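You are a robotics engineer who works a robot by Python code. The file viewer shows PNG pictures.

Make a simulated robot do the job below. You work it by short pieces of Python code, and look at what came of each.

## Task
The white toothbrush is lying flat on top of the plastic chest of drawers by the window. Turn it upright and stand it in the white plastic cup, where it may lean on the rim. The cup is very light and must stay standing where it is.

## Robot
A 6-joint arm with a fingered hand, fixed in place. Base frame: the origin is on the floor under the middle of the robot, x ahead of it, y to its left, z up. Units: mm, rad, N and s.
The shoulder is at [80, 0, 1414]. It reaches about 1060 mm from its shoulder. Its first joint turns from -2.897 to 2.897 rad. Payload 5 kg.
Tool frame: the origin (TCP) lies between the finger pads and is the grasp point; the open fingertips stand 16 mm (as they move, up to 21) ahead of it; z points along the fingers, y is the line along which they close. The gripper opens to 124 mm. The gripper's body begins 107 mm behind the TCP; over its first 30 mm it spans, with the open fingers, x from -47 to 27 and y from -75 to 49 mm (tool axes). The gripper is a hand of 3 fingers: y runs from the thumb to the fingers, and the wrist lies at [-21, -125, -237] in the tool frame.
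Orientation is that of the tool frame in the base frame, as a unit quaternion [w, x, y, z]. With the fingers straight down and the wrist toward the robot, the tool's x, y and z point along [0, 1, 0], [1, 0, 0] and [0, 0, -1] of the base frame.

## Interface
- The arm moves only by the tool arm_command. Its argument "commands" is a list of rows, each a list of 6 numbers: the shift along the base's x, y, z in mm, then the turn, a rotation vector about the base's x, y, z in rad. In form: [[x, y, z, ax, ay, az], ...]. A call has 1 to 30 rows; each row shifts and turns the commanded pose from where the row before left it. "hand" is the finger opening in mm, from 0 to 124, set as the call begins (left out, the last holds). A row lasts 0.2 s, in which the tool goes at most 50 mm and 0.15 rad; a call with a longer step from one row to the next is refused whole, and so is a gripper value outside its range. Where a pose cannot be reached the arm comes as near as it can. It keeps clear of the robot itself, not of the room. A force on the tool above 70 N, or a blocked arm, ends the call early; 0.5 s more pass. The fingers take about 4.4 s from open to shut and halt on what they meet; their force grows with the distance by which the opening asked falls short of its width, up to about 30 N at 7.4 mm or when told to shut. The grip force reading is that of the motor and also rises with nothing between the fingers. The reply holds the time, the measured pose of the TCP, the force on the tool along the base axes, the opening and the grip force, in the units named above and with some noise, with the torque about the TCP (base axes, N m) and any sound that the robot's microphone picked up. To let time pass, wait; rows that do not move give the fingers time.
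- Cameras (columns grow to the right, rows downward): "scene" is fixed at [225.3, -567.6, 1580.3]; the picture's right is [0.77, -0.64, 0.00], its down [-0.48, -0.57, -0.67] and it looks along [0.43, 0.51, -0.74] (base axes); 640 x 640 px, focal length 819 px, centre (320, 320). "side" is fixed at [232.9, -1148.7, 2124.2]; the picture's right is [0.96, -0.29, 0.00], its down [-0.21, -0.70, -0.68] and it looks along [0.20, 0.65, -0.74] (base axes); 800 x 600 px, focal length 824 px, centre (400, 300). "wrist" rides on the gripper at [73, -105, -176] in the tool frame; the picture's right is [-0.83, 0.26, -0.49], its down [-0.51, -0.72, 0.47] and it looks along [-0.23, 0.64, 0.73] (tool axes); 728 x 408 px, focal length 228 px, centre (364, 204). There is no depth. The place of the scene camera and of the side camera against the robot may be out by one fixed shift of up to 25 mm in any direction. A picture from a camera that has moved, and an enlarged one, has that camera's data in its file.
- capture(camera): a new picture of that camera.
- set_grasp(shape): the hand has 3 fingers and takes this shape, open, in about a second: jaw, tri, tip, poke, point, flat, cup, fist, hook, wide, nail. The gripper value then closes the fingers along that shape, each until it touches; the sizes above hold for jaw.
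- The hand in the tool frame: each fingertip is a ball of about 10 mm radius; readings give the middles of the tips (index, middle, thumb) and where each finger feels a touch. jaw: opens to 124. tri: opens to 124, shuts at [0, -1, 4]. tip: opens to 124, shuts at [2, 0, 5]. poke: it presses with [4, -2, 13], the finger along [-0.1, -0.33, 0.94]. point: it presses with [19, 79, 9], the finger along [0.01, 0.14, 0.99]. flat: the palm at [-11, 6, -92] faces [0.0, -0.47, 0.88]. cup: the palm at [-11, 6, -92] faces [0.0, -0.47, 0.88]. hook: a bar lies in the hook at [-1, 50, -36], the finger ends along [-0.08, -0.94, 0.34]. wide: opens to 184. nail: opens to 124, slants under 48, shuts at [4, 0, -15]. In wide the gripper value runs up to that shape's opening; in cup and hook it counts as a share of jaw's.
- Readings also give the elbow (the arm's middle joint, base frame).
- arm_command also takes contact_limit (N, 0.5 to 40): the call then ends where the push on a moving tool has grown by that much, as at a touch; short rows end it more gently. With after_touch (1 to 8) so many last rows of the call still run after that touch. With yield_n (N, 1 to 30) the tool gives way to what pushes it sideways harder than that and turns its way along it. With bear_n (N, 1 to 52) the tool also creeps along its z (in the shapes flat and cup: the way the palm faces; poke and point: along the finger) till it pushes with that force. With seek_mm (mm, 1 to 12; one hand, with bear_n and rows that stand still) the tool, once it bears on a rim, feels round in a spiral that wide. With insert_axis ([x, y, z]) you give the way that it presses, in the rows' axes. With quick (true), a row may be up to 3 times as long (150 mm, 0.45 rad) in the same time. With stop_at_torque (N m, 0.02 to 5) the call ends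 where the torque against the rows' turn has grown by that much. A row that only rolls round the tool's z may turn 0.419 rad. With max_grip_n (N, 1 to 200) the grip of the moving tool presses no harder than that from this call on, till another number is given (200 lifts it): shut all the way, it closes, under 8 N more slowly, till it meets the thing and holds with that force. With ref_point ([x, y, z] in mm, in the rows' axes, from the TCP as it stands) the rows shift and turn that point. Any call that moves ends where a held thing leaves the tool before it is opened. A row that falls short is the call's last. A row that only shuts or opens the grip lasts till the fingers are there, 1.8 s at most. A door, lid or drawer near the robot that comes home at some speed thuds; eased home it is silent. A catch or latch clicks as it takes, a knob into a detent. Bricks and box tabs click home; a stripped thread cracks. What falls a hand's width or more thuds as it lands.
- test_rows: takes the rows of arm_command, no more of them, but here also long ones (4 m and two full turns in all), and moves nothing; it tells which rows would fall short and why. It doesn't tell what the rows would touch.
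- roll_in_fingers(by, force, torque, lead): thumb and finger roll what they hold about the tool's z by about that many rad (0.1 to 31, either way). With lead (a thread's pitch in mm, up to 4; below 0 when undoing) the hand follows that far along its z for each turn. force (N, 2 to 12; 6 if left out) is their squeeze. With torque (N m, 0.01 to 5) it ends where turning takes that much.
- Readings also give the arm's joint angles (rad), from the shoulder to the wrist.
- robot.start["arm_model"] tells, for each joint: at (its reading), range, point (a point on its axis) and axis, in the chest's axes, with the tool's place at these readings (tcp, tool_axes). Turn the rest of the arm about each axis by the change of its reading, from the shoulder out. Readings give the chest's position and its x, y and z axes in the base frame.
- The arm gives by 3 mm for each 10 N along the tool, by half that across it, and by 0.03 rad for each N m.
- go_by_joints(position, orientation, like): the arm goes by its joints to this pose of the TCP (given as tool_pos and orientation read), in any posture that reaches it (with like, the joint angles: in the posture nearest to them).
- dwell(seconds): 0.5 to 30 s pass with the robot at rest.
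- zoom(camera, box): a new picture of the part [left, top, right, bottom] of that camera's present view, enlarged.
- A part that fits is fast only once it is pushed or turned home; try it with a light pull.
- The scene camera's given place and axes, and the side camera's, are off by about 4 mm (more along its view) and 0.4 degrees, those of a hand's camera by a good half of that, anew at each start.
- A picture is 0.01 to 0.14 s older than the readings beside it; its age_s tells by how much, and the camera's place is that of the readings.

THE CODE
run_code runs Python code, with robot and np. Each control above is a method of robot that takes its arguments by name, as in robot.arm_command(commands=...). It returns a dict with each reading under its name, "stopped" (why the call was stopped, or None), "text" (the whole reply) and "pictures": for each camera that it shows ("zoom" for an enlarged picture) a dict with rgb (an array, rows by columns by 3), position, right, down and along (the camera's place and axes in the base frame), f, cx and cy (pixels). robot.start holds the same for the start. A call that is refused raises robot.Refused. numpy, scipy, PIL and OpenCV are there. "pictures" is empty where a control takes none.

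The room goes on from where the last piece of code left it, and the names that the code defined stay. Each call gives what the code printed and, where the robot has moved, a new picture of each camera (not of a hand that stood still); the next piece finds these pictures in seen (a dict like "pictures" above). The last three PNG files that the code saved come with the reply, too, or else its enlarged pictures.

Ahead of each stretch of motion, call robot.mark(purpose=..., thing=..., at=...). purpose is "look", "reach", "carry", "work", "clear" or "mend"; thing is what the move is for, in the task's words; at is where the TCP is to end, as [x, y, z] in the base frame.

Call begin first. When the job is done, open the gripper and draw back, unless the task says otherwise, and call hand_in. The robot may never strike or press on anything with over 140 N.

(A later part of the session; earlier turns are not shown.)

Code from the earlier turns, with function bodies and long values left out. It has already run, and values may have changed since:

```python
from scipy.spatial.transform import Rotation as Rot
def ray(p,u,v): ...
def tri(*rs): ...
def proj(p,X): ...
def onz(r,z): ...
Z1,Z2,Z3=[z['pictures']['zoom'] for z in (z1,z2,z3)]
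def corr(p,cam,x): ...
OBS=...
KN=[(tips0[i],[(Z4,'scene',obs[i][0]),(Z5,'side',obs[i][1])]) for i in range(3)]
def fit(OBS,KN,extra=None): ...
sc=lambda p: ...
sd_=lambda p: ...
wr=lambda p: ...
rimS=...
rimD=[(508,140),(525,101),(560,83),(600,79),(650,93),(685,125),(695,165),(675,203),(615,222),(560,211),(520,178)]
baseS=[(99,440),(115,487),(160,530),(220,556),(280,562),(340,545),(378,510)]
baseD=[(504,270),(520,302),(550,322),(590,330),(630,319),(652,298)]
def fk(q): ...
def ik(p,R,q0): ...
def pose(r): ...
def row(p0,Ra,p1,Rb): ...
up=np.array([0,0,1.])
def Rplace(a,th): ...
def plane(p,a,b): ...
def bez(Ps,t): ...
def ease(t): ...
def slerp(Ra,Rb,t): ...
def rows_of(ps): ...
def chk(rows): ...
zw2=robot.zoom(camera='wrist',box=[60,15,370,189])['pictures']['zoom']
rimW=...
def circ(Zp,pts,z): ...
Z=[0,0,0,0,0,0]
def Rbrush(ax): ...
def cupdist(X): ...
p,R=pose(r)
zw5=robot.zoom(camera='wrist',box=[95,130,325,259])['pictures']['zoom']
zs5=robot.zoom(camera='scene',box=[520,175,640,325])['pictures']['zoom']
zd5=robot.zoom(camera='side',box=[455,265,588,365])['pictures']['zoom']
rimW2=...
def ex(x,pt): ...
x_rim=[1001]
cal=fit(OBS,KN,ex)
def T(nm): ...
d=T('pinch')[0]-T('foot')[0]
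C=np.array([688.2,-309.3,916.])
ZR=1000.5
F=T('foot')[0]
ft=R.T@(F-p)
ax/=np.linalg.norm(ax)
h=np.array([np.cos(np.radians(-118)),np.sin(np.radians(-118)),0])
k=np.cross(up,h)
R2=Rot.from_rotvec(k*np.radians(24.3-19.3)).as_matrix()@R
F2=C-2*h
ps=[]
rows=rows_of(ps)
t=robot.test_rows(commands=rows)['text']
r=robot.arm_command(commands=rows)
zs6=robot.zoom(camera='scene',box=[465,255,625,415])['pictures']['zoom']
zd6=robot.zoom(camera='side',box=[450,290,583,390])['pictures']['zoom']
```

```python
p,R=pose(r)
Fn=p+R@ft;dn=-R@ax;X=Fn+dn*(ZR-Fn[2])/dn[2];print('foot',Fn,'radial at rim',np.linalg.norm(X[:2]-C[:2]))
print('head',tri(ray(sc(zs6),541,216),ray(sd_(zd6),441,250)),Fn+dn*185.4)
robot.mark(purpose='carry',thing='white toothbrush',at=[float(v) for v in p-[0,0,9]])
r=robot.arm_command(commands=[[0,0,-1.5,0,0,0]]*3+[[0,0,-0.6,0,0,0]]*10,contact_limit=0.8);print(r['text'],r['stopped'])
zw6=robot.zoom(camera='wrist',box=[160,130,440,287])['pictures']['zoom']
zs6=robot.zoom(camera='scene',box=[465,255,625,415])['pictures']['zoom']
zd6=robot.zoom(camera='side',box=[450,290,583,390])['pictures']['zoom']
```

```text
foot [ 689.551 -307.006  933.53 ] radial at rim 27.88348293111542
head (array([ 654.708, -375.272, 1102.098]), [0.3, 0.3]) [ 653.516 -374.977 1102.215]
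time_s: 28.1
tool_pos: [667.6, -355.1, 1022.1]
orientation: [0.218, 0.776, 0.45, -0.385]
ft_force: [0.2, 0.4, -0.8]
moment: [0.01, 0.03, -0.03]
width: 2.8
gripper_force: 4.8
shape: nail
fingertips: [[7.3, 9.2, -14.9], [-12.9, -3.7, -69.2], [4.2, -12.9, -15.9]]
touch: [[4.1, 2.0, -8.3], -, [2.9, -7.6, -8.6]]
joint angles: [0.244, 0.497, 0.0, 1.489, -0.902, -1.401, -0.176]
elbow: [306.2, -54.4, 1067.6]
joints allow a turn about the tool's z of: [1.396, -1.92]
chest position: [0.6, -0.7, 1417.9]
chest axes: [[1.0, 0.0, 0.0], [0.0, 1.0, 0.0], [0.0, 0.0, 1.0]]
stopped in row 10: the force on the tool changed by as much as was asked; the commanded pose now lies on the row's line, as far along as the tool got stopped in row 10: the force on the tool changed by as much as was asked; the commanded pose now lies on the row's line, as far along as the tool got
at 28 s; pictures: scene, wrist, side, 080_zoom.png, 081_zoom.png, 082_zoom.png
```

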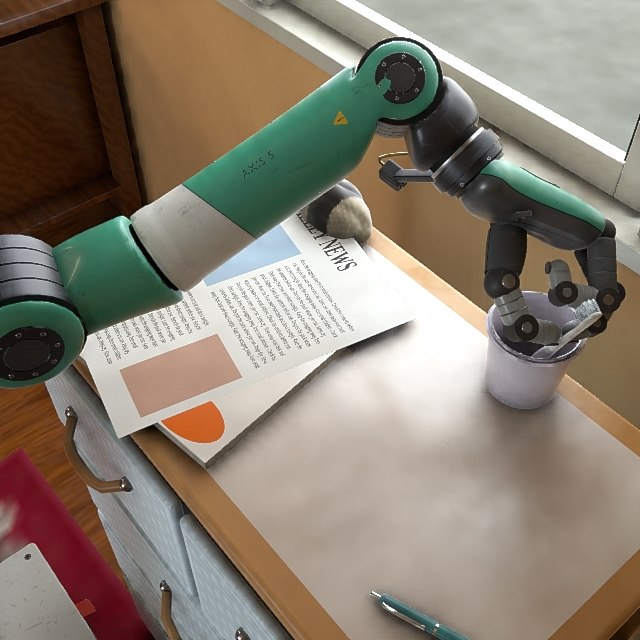

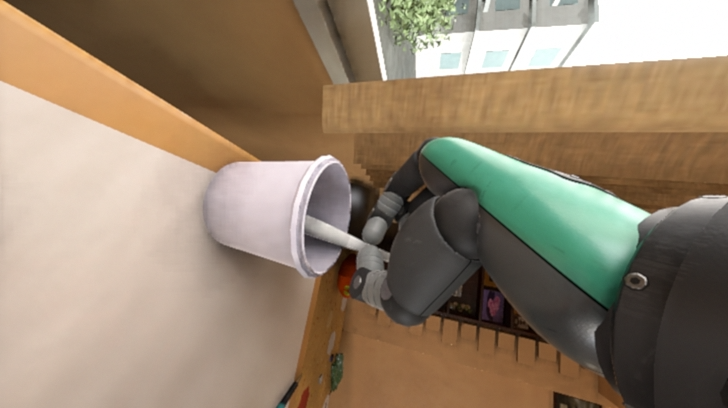

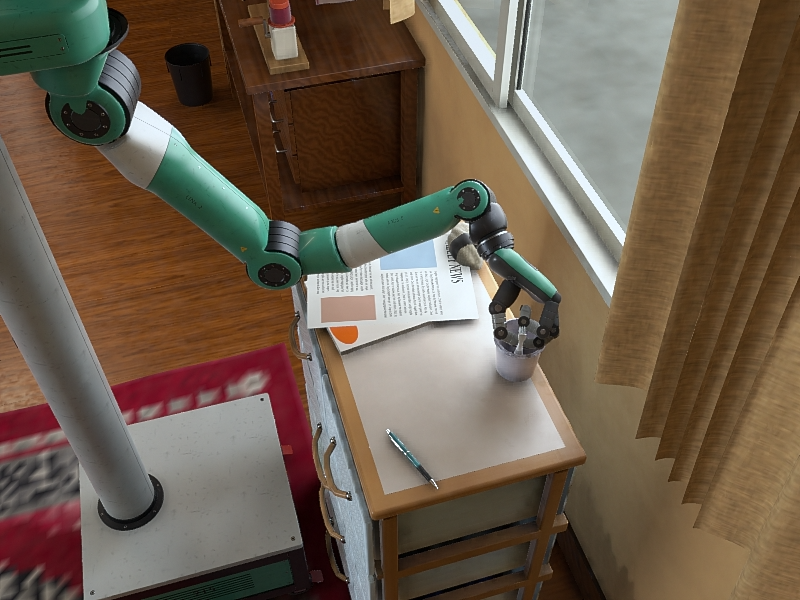

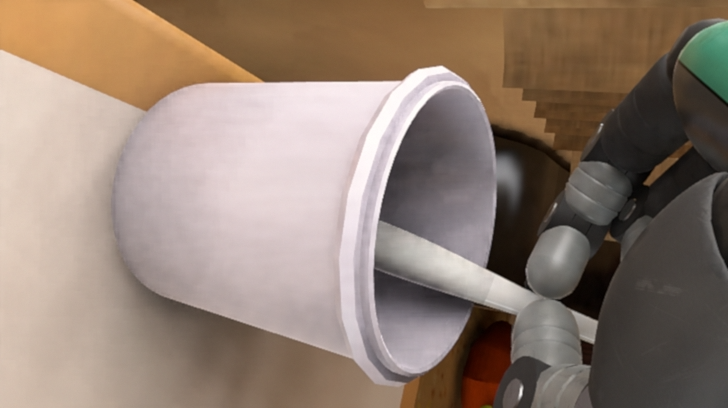

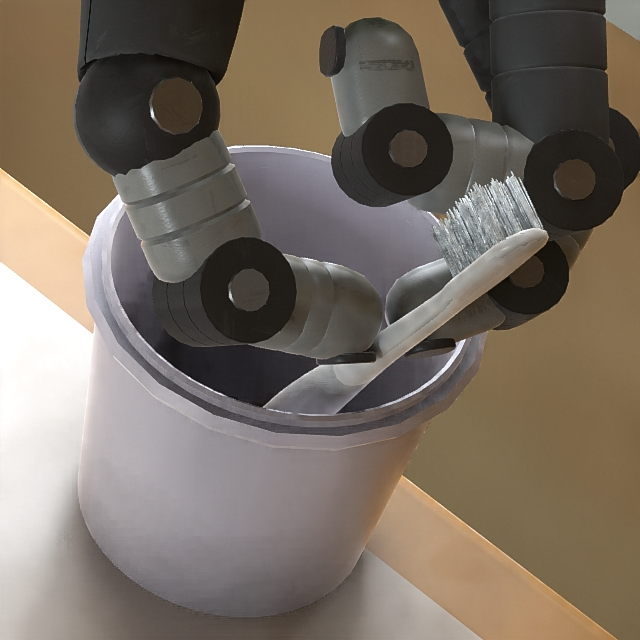

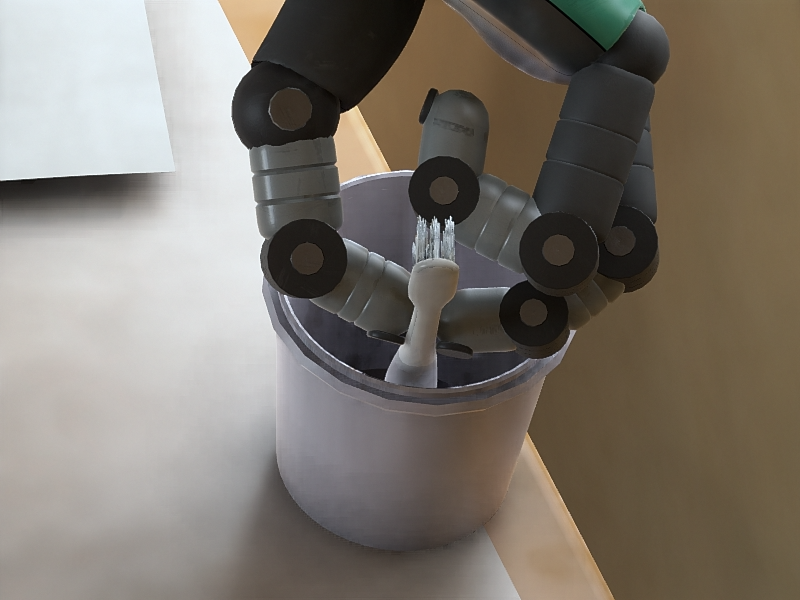

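```python
p,R=pose(r)
pend=p-h*70+[0,0,120]
robot.mark(purpose='clear',thing='white toothbrush',at=[float(v) for v in pend])
r=robot.arm_command(commands=[Z]*5,hand=32);print(r['text'])
zw6=robot.zoom(camera='wrist',box=[160,130,440,287])['pictures']['zoom']
zs6=robot.zoom(camera='scene',box=[465,255,625,415])['pictures']['zoom']
zd6=robot.zoom(camera='side',box=[450,290,583,390])['pictures']['zoom']
```

```text
time_s: 30.1
tool_pos: [667.6, -355.1, 1022.2]
orientation: [0.218, 0.776, 0.45, -0.385]
ft_force: [0.7, -0.6, 0.3]
mean force: [0.06, 0.06, -0.08]
moment: [0.0, 0.04, -0.05]
width: 32.5
gripper_force: 0.0
shape: nail
fingertips: [[3.5, 26.0, -15.4], [-13.2, -4.9, -56.9], [2.6, -26.8, -18.2]]
joint angles: [0.244, 0.497, 0.0, 1.489, -0.902, -1.401, -0.176]
elbow: [306.2, -54.4, 1067.6]
joints allow a turn about the tool's z of: [1.396, -1.92]
chest position: [0.6, -0.7, 1417.9]
chest axes: [[1.0, 0.0, 0.0], [0.0, 1.0, 0.0], [0.0, 0.0, 1.0]]
at 30 s; pictures: scene, wrist, side, 085_zoom.png, 086_zoom.png, 087_zoom.png
```

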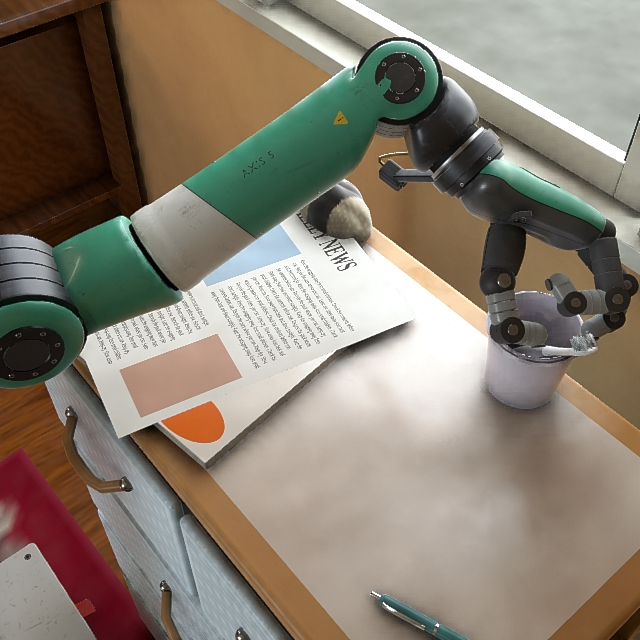

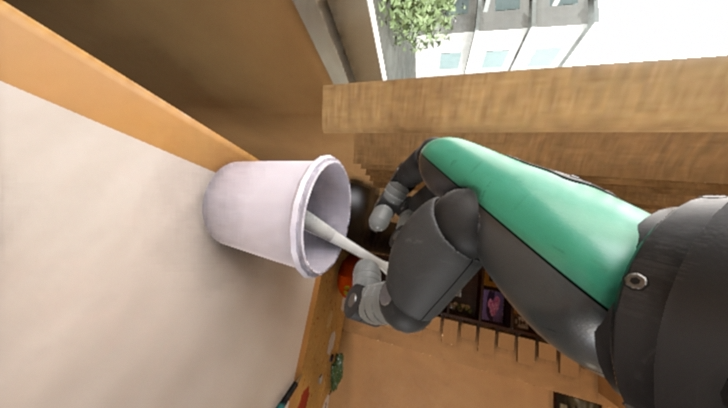

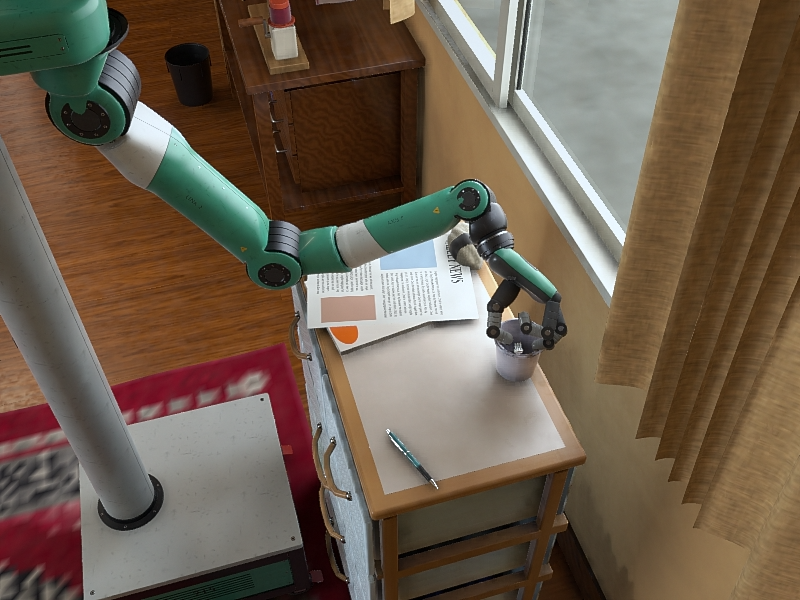

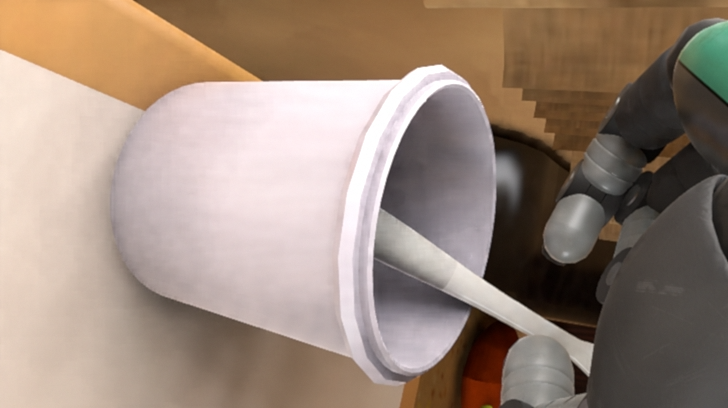

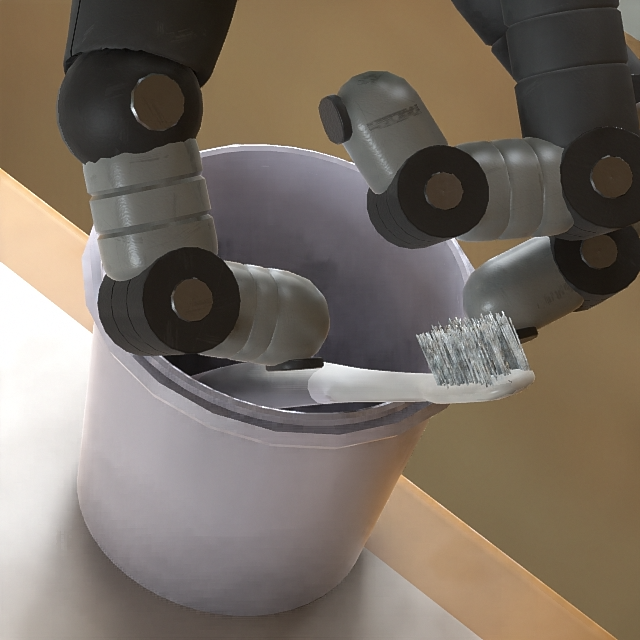

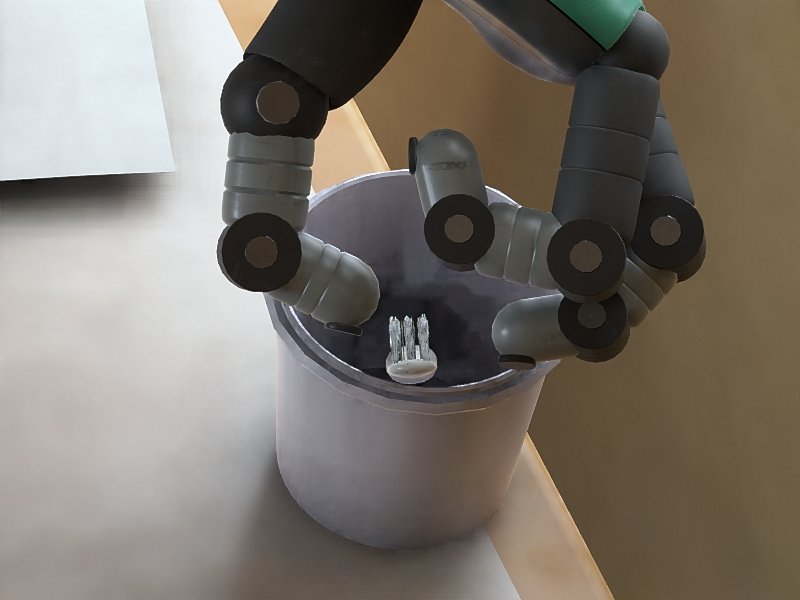

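```python
ps=[(p+(pend-p)*ease(t),R) for t in np.linspace(0,1,9)]
rows=rows_of(ps);chk(rows)
t=robot.test_rows(commands=rows)['text'];assert 'every row' in t
r=robot.arm_command(commands=rows);print(r['text'])
zw7=robot.zoom(camera='wrist',box=[90,60,400,260])['pictures']['zoom']
zs7=robot.zoom(camera='scene',box=[460,270,620,430])['pictures']['zoom']
zd7=robot.zoom(camera='side',box=[370,300,570,450])['pictures']['zoom']
```

```text
max step 25.505658886880497 0.0
time_s: 32.0
tool_pos: [700.2, -292.4, 1143.6]
orientation: [0.218, 0.776, 0.45, -0.385]
ft_force: [0.2, 0.6, -0.1]
moment: [-0.05, 0.0, -0.01]
width: 32.5
gripper_force: 0.1
shape: nail
fingertips: [[3.5, 26.0, -15.4], [-13.2, -4.9, -56.9], [2.6, -26.8, -18.2]]
joint angles: [0.131, 0.665, 0.0, 1.548, -0.953, -1.616, -0.3]
elbow: [365.1, -37.1, 1114.6]
joints allow a turn about the tool's z of: [1.396, -1.047]
chest position: [0.6, -0.7, 1417.9]
chest axes: [[1.0, 0.0, 0.0], [0.0, 1.0, 0.0], [0.0, 0.0, 1.0]]
at 32 s; pictures: scene, wrist, side, 091_zoom.png, 092_zoom.png, 093_zoom.png
```

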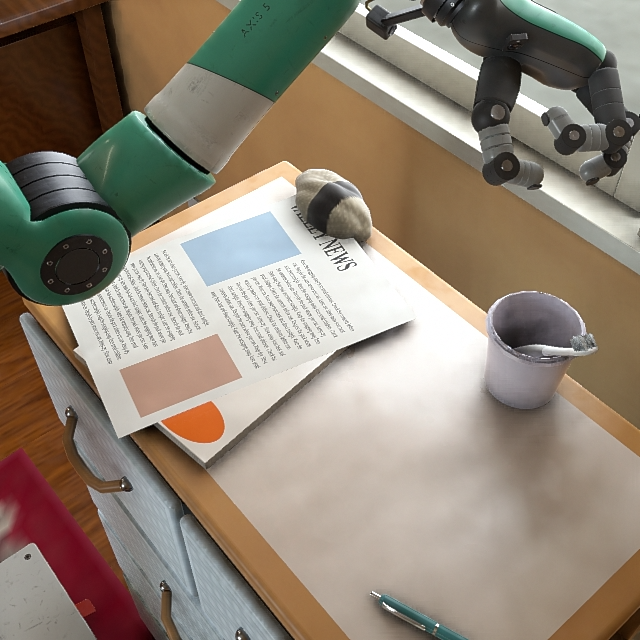

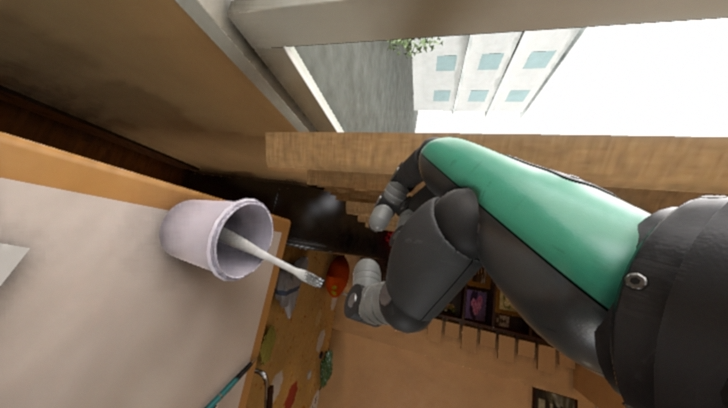

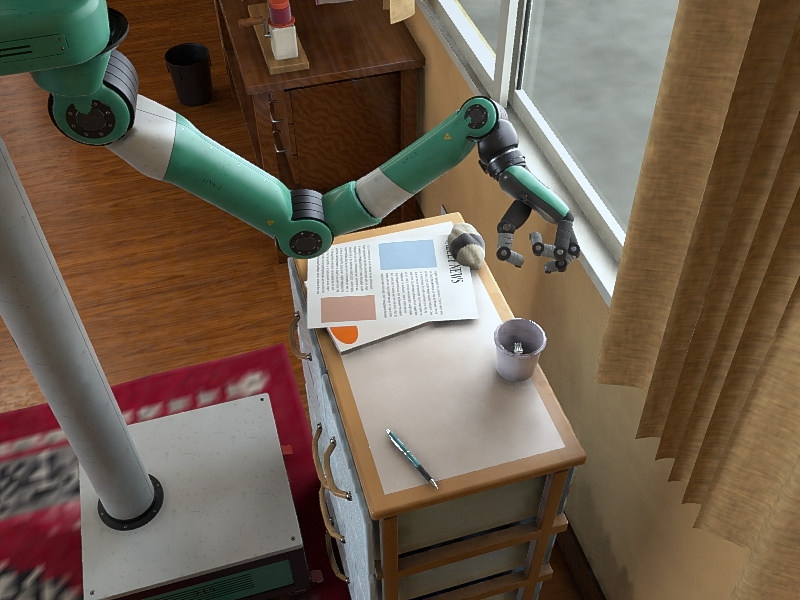

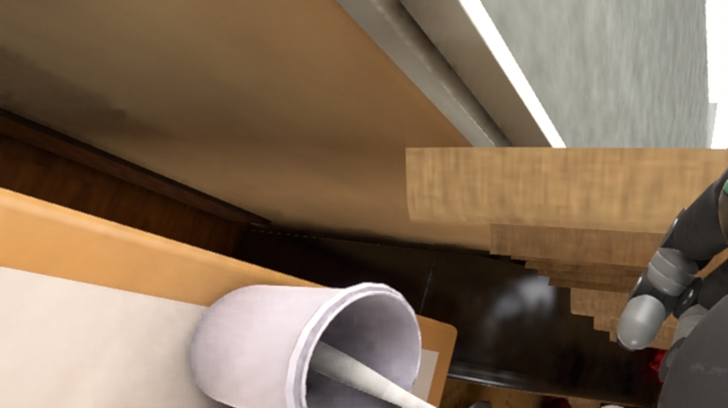

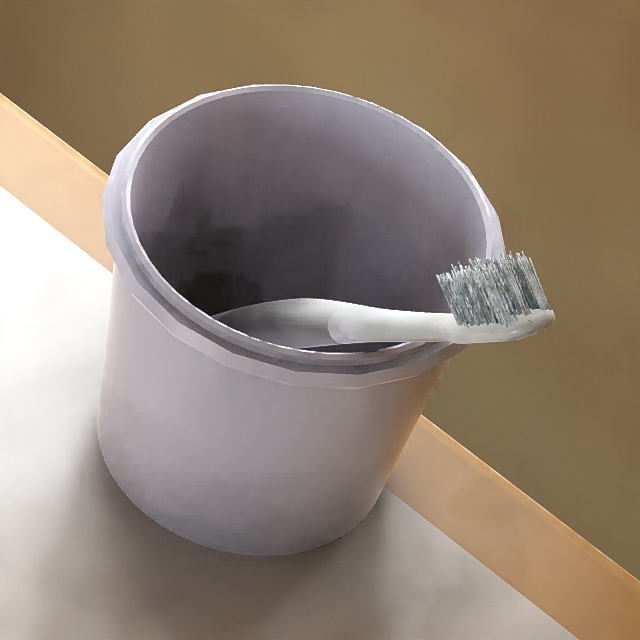

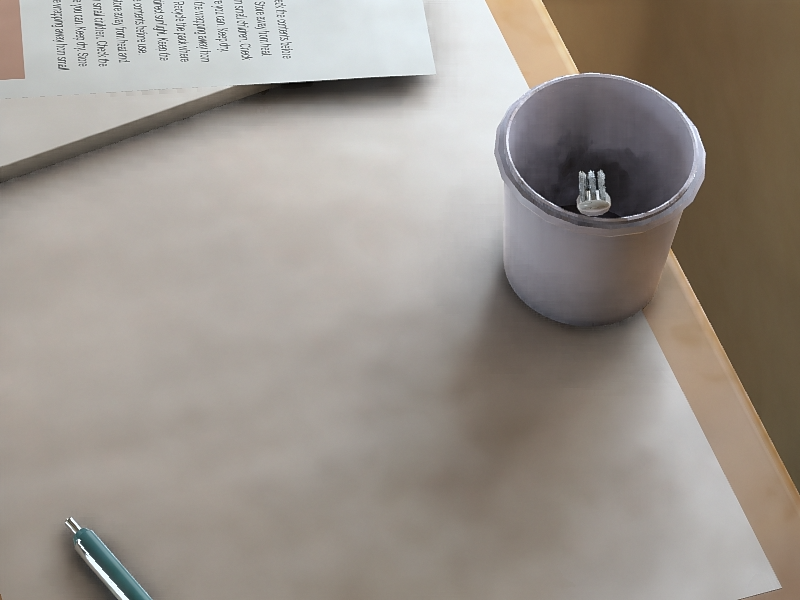

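```python
H,e=tri(ray(sc(zs7),535,322),ray(sd_(zd7),594,205),ray(wr(seen['wrist']),318,282));print('head',H,e)
S,e=tri(ray(sc(zs7),345,324),ray(sd_(zd7),594,203),ray(wr(zw6),450,276));print('seam',S,e)
d=(H-S)/np.linalg.norm(H-S);print('tilt',np.degrees(np.arccos(d[2])),'foot',H-d*185)
print('cup shift',onz(ray(sc(zs7),311,219.5),ZR)-onz(ray(sc(Z2),312,225),ZR))
```

```text
head [ 647.93  -384.099 1063.918] [1.57, 1.0, 0.79]
seam [ 674.986 -333.295  996.463] [0.86, 0.47, 0.77]
tilt 40.47416071006436 foot [ 704.375 -278.108  923.189]
cup shift [1.156 1.275 0.   ]
at 32 s; pictures: none, as the robot has not moved
```

Request:
hand_in()

```text
Handed in.
```

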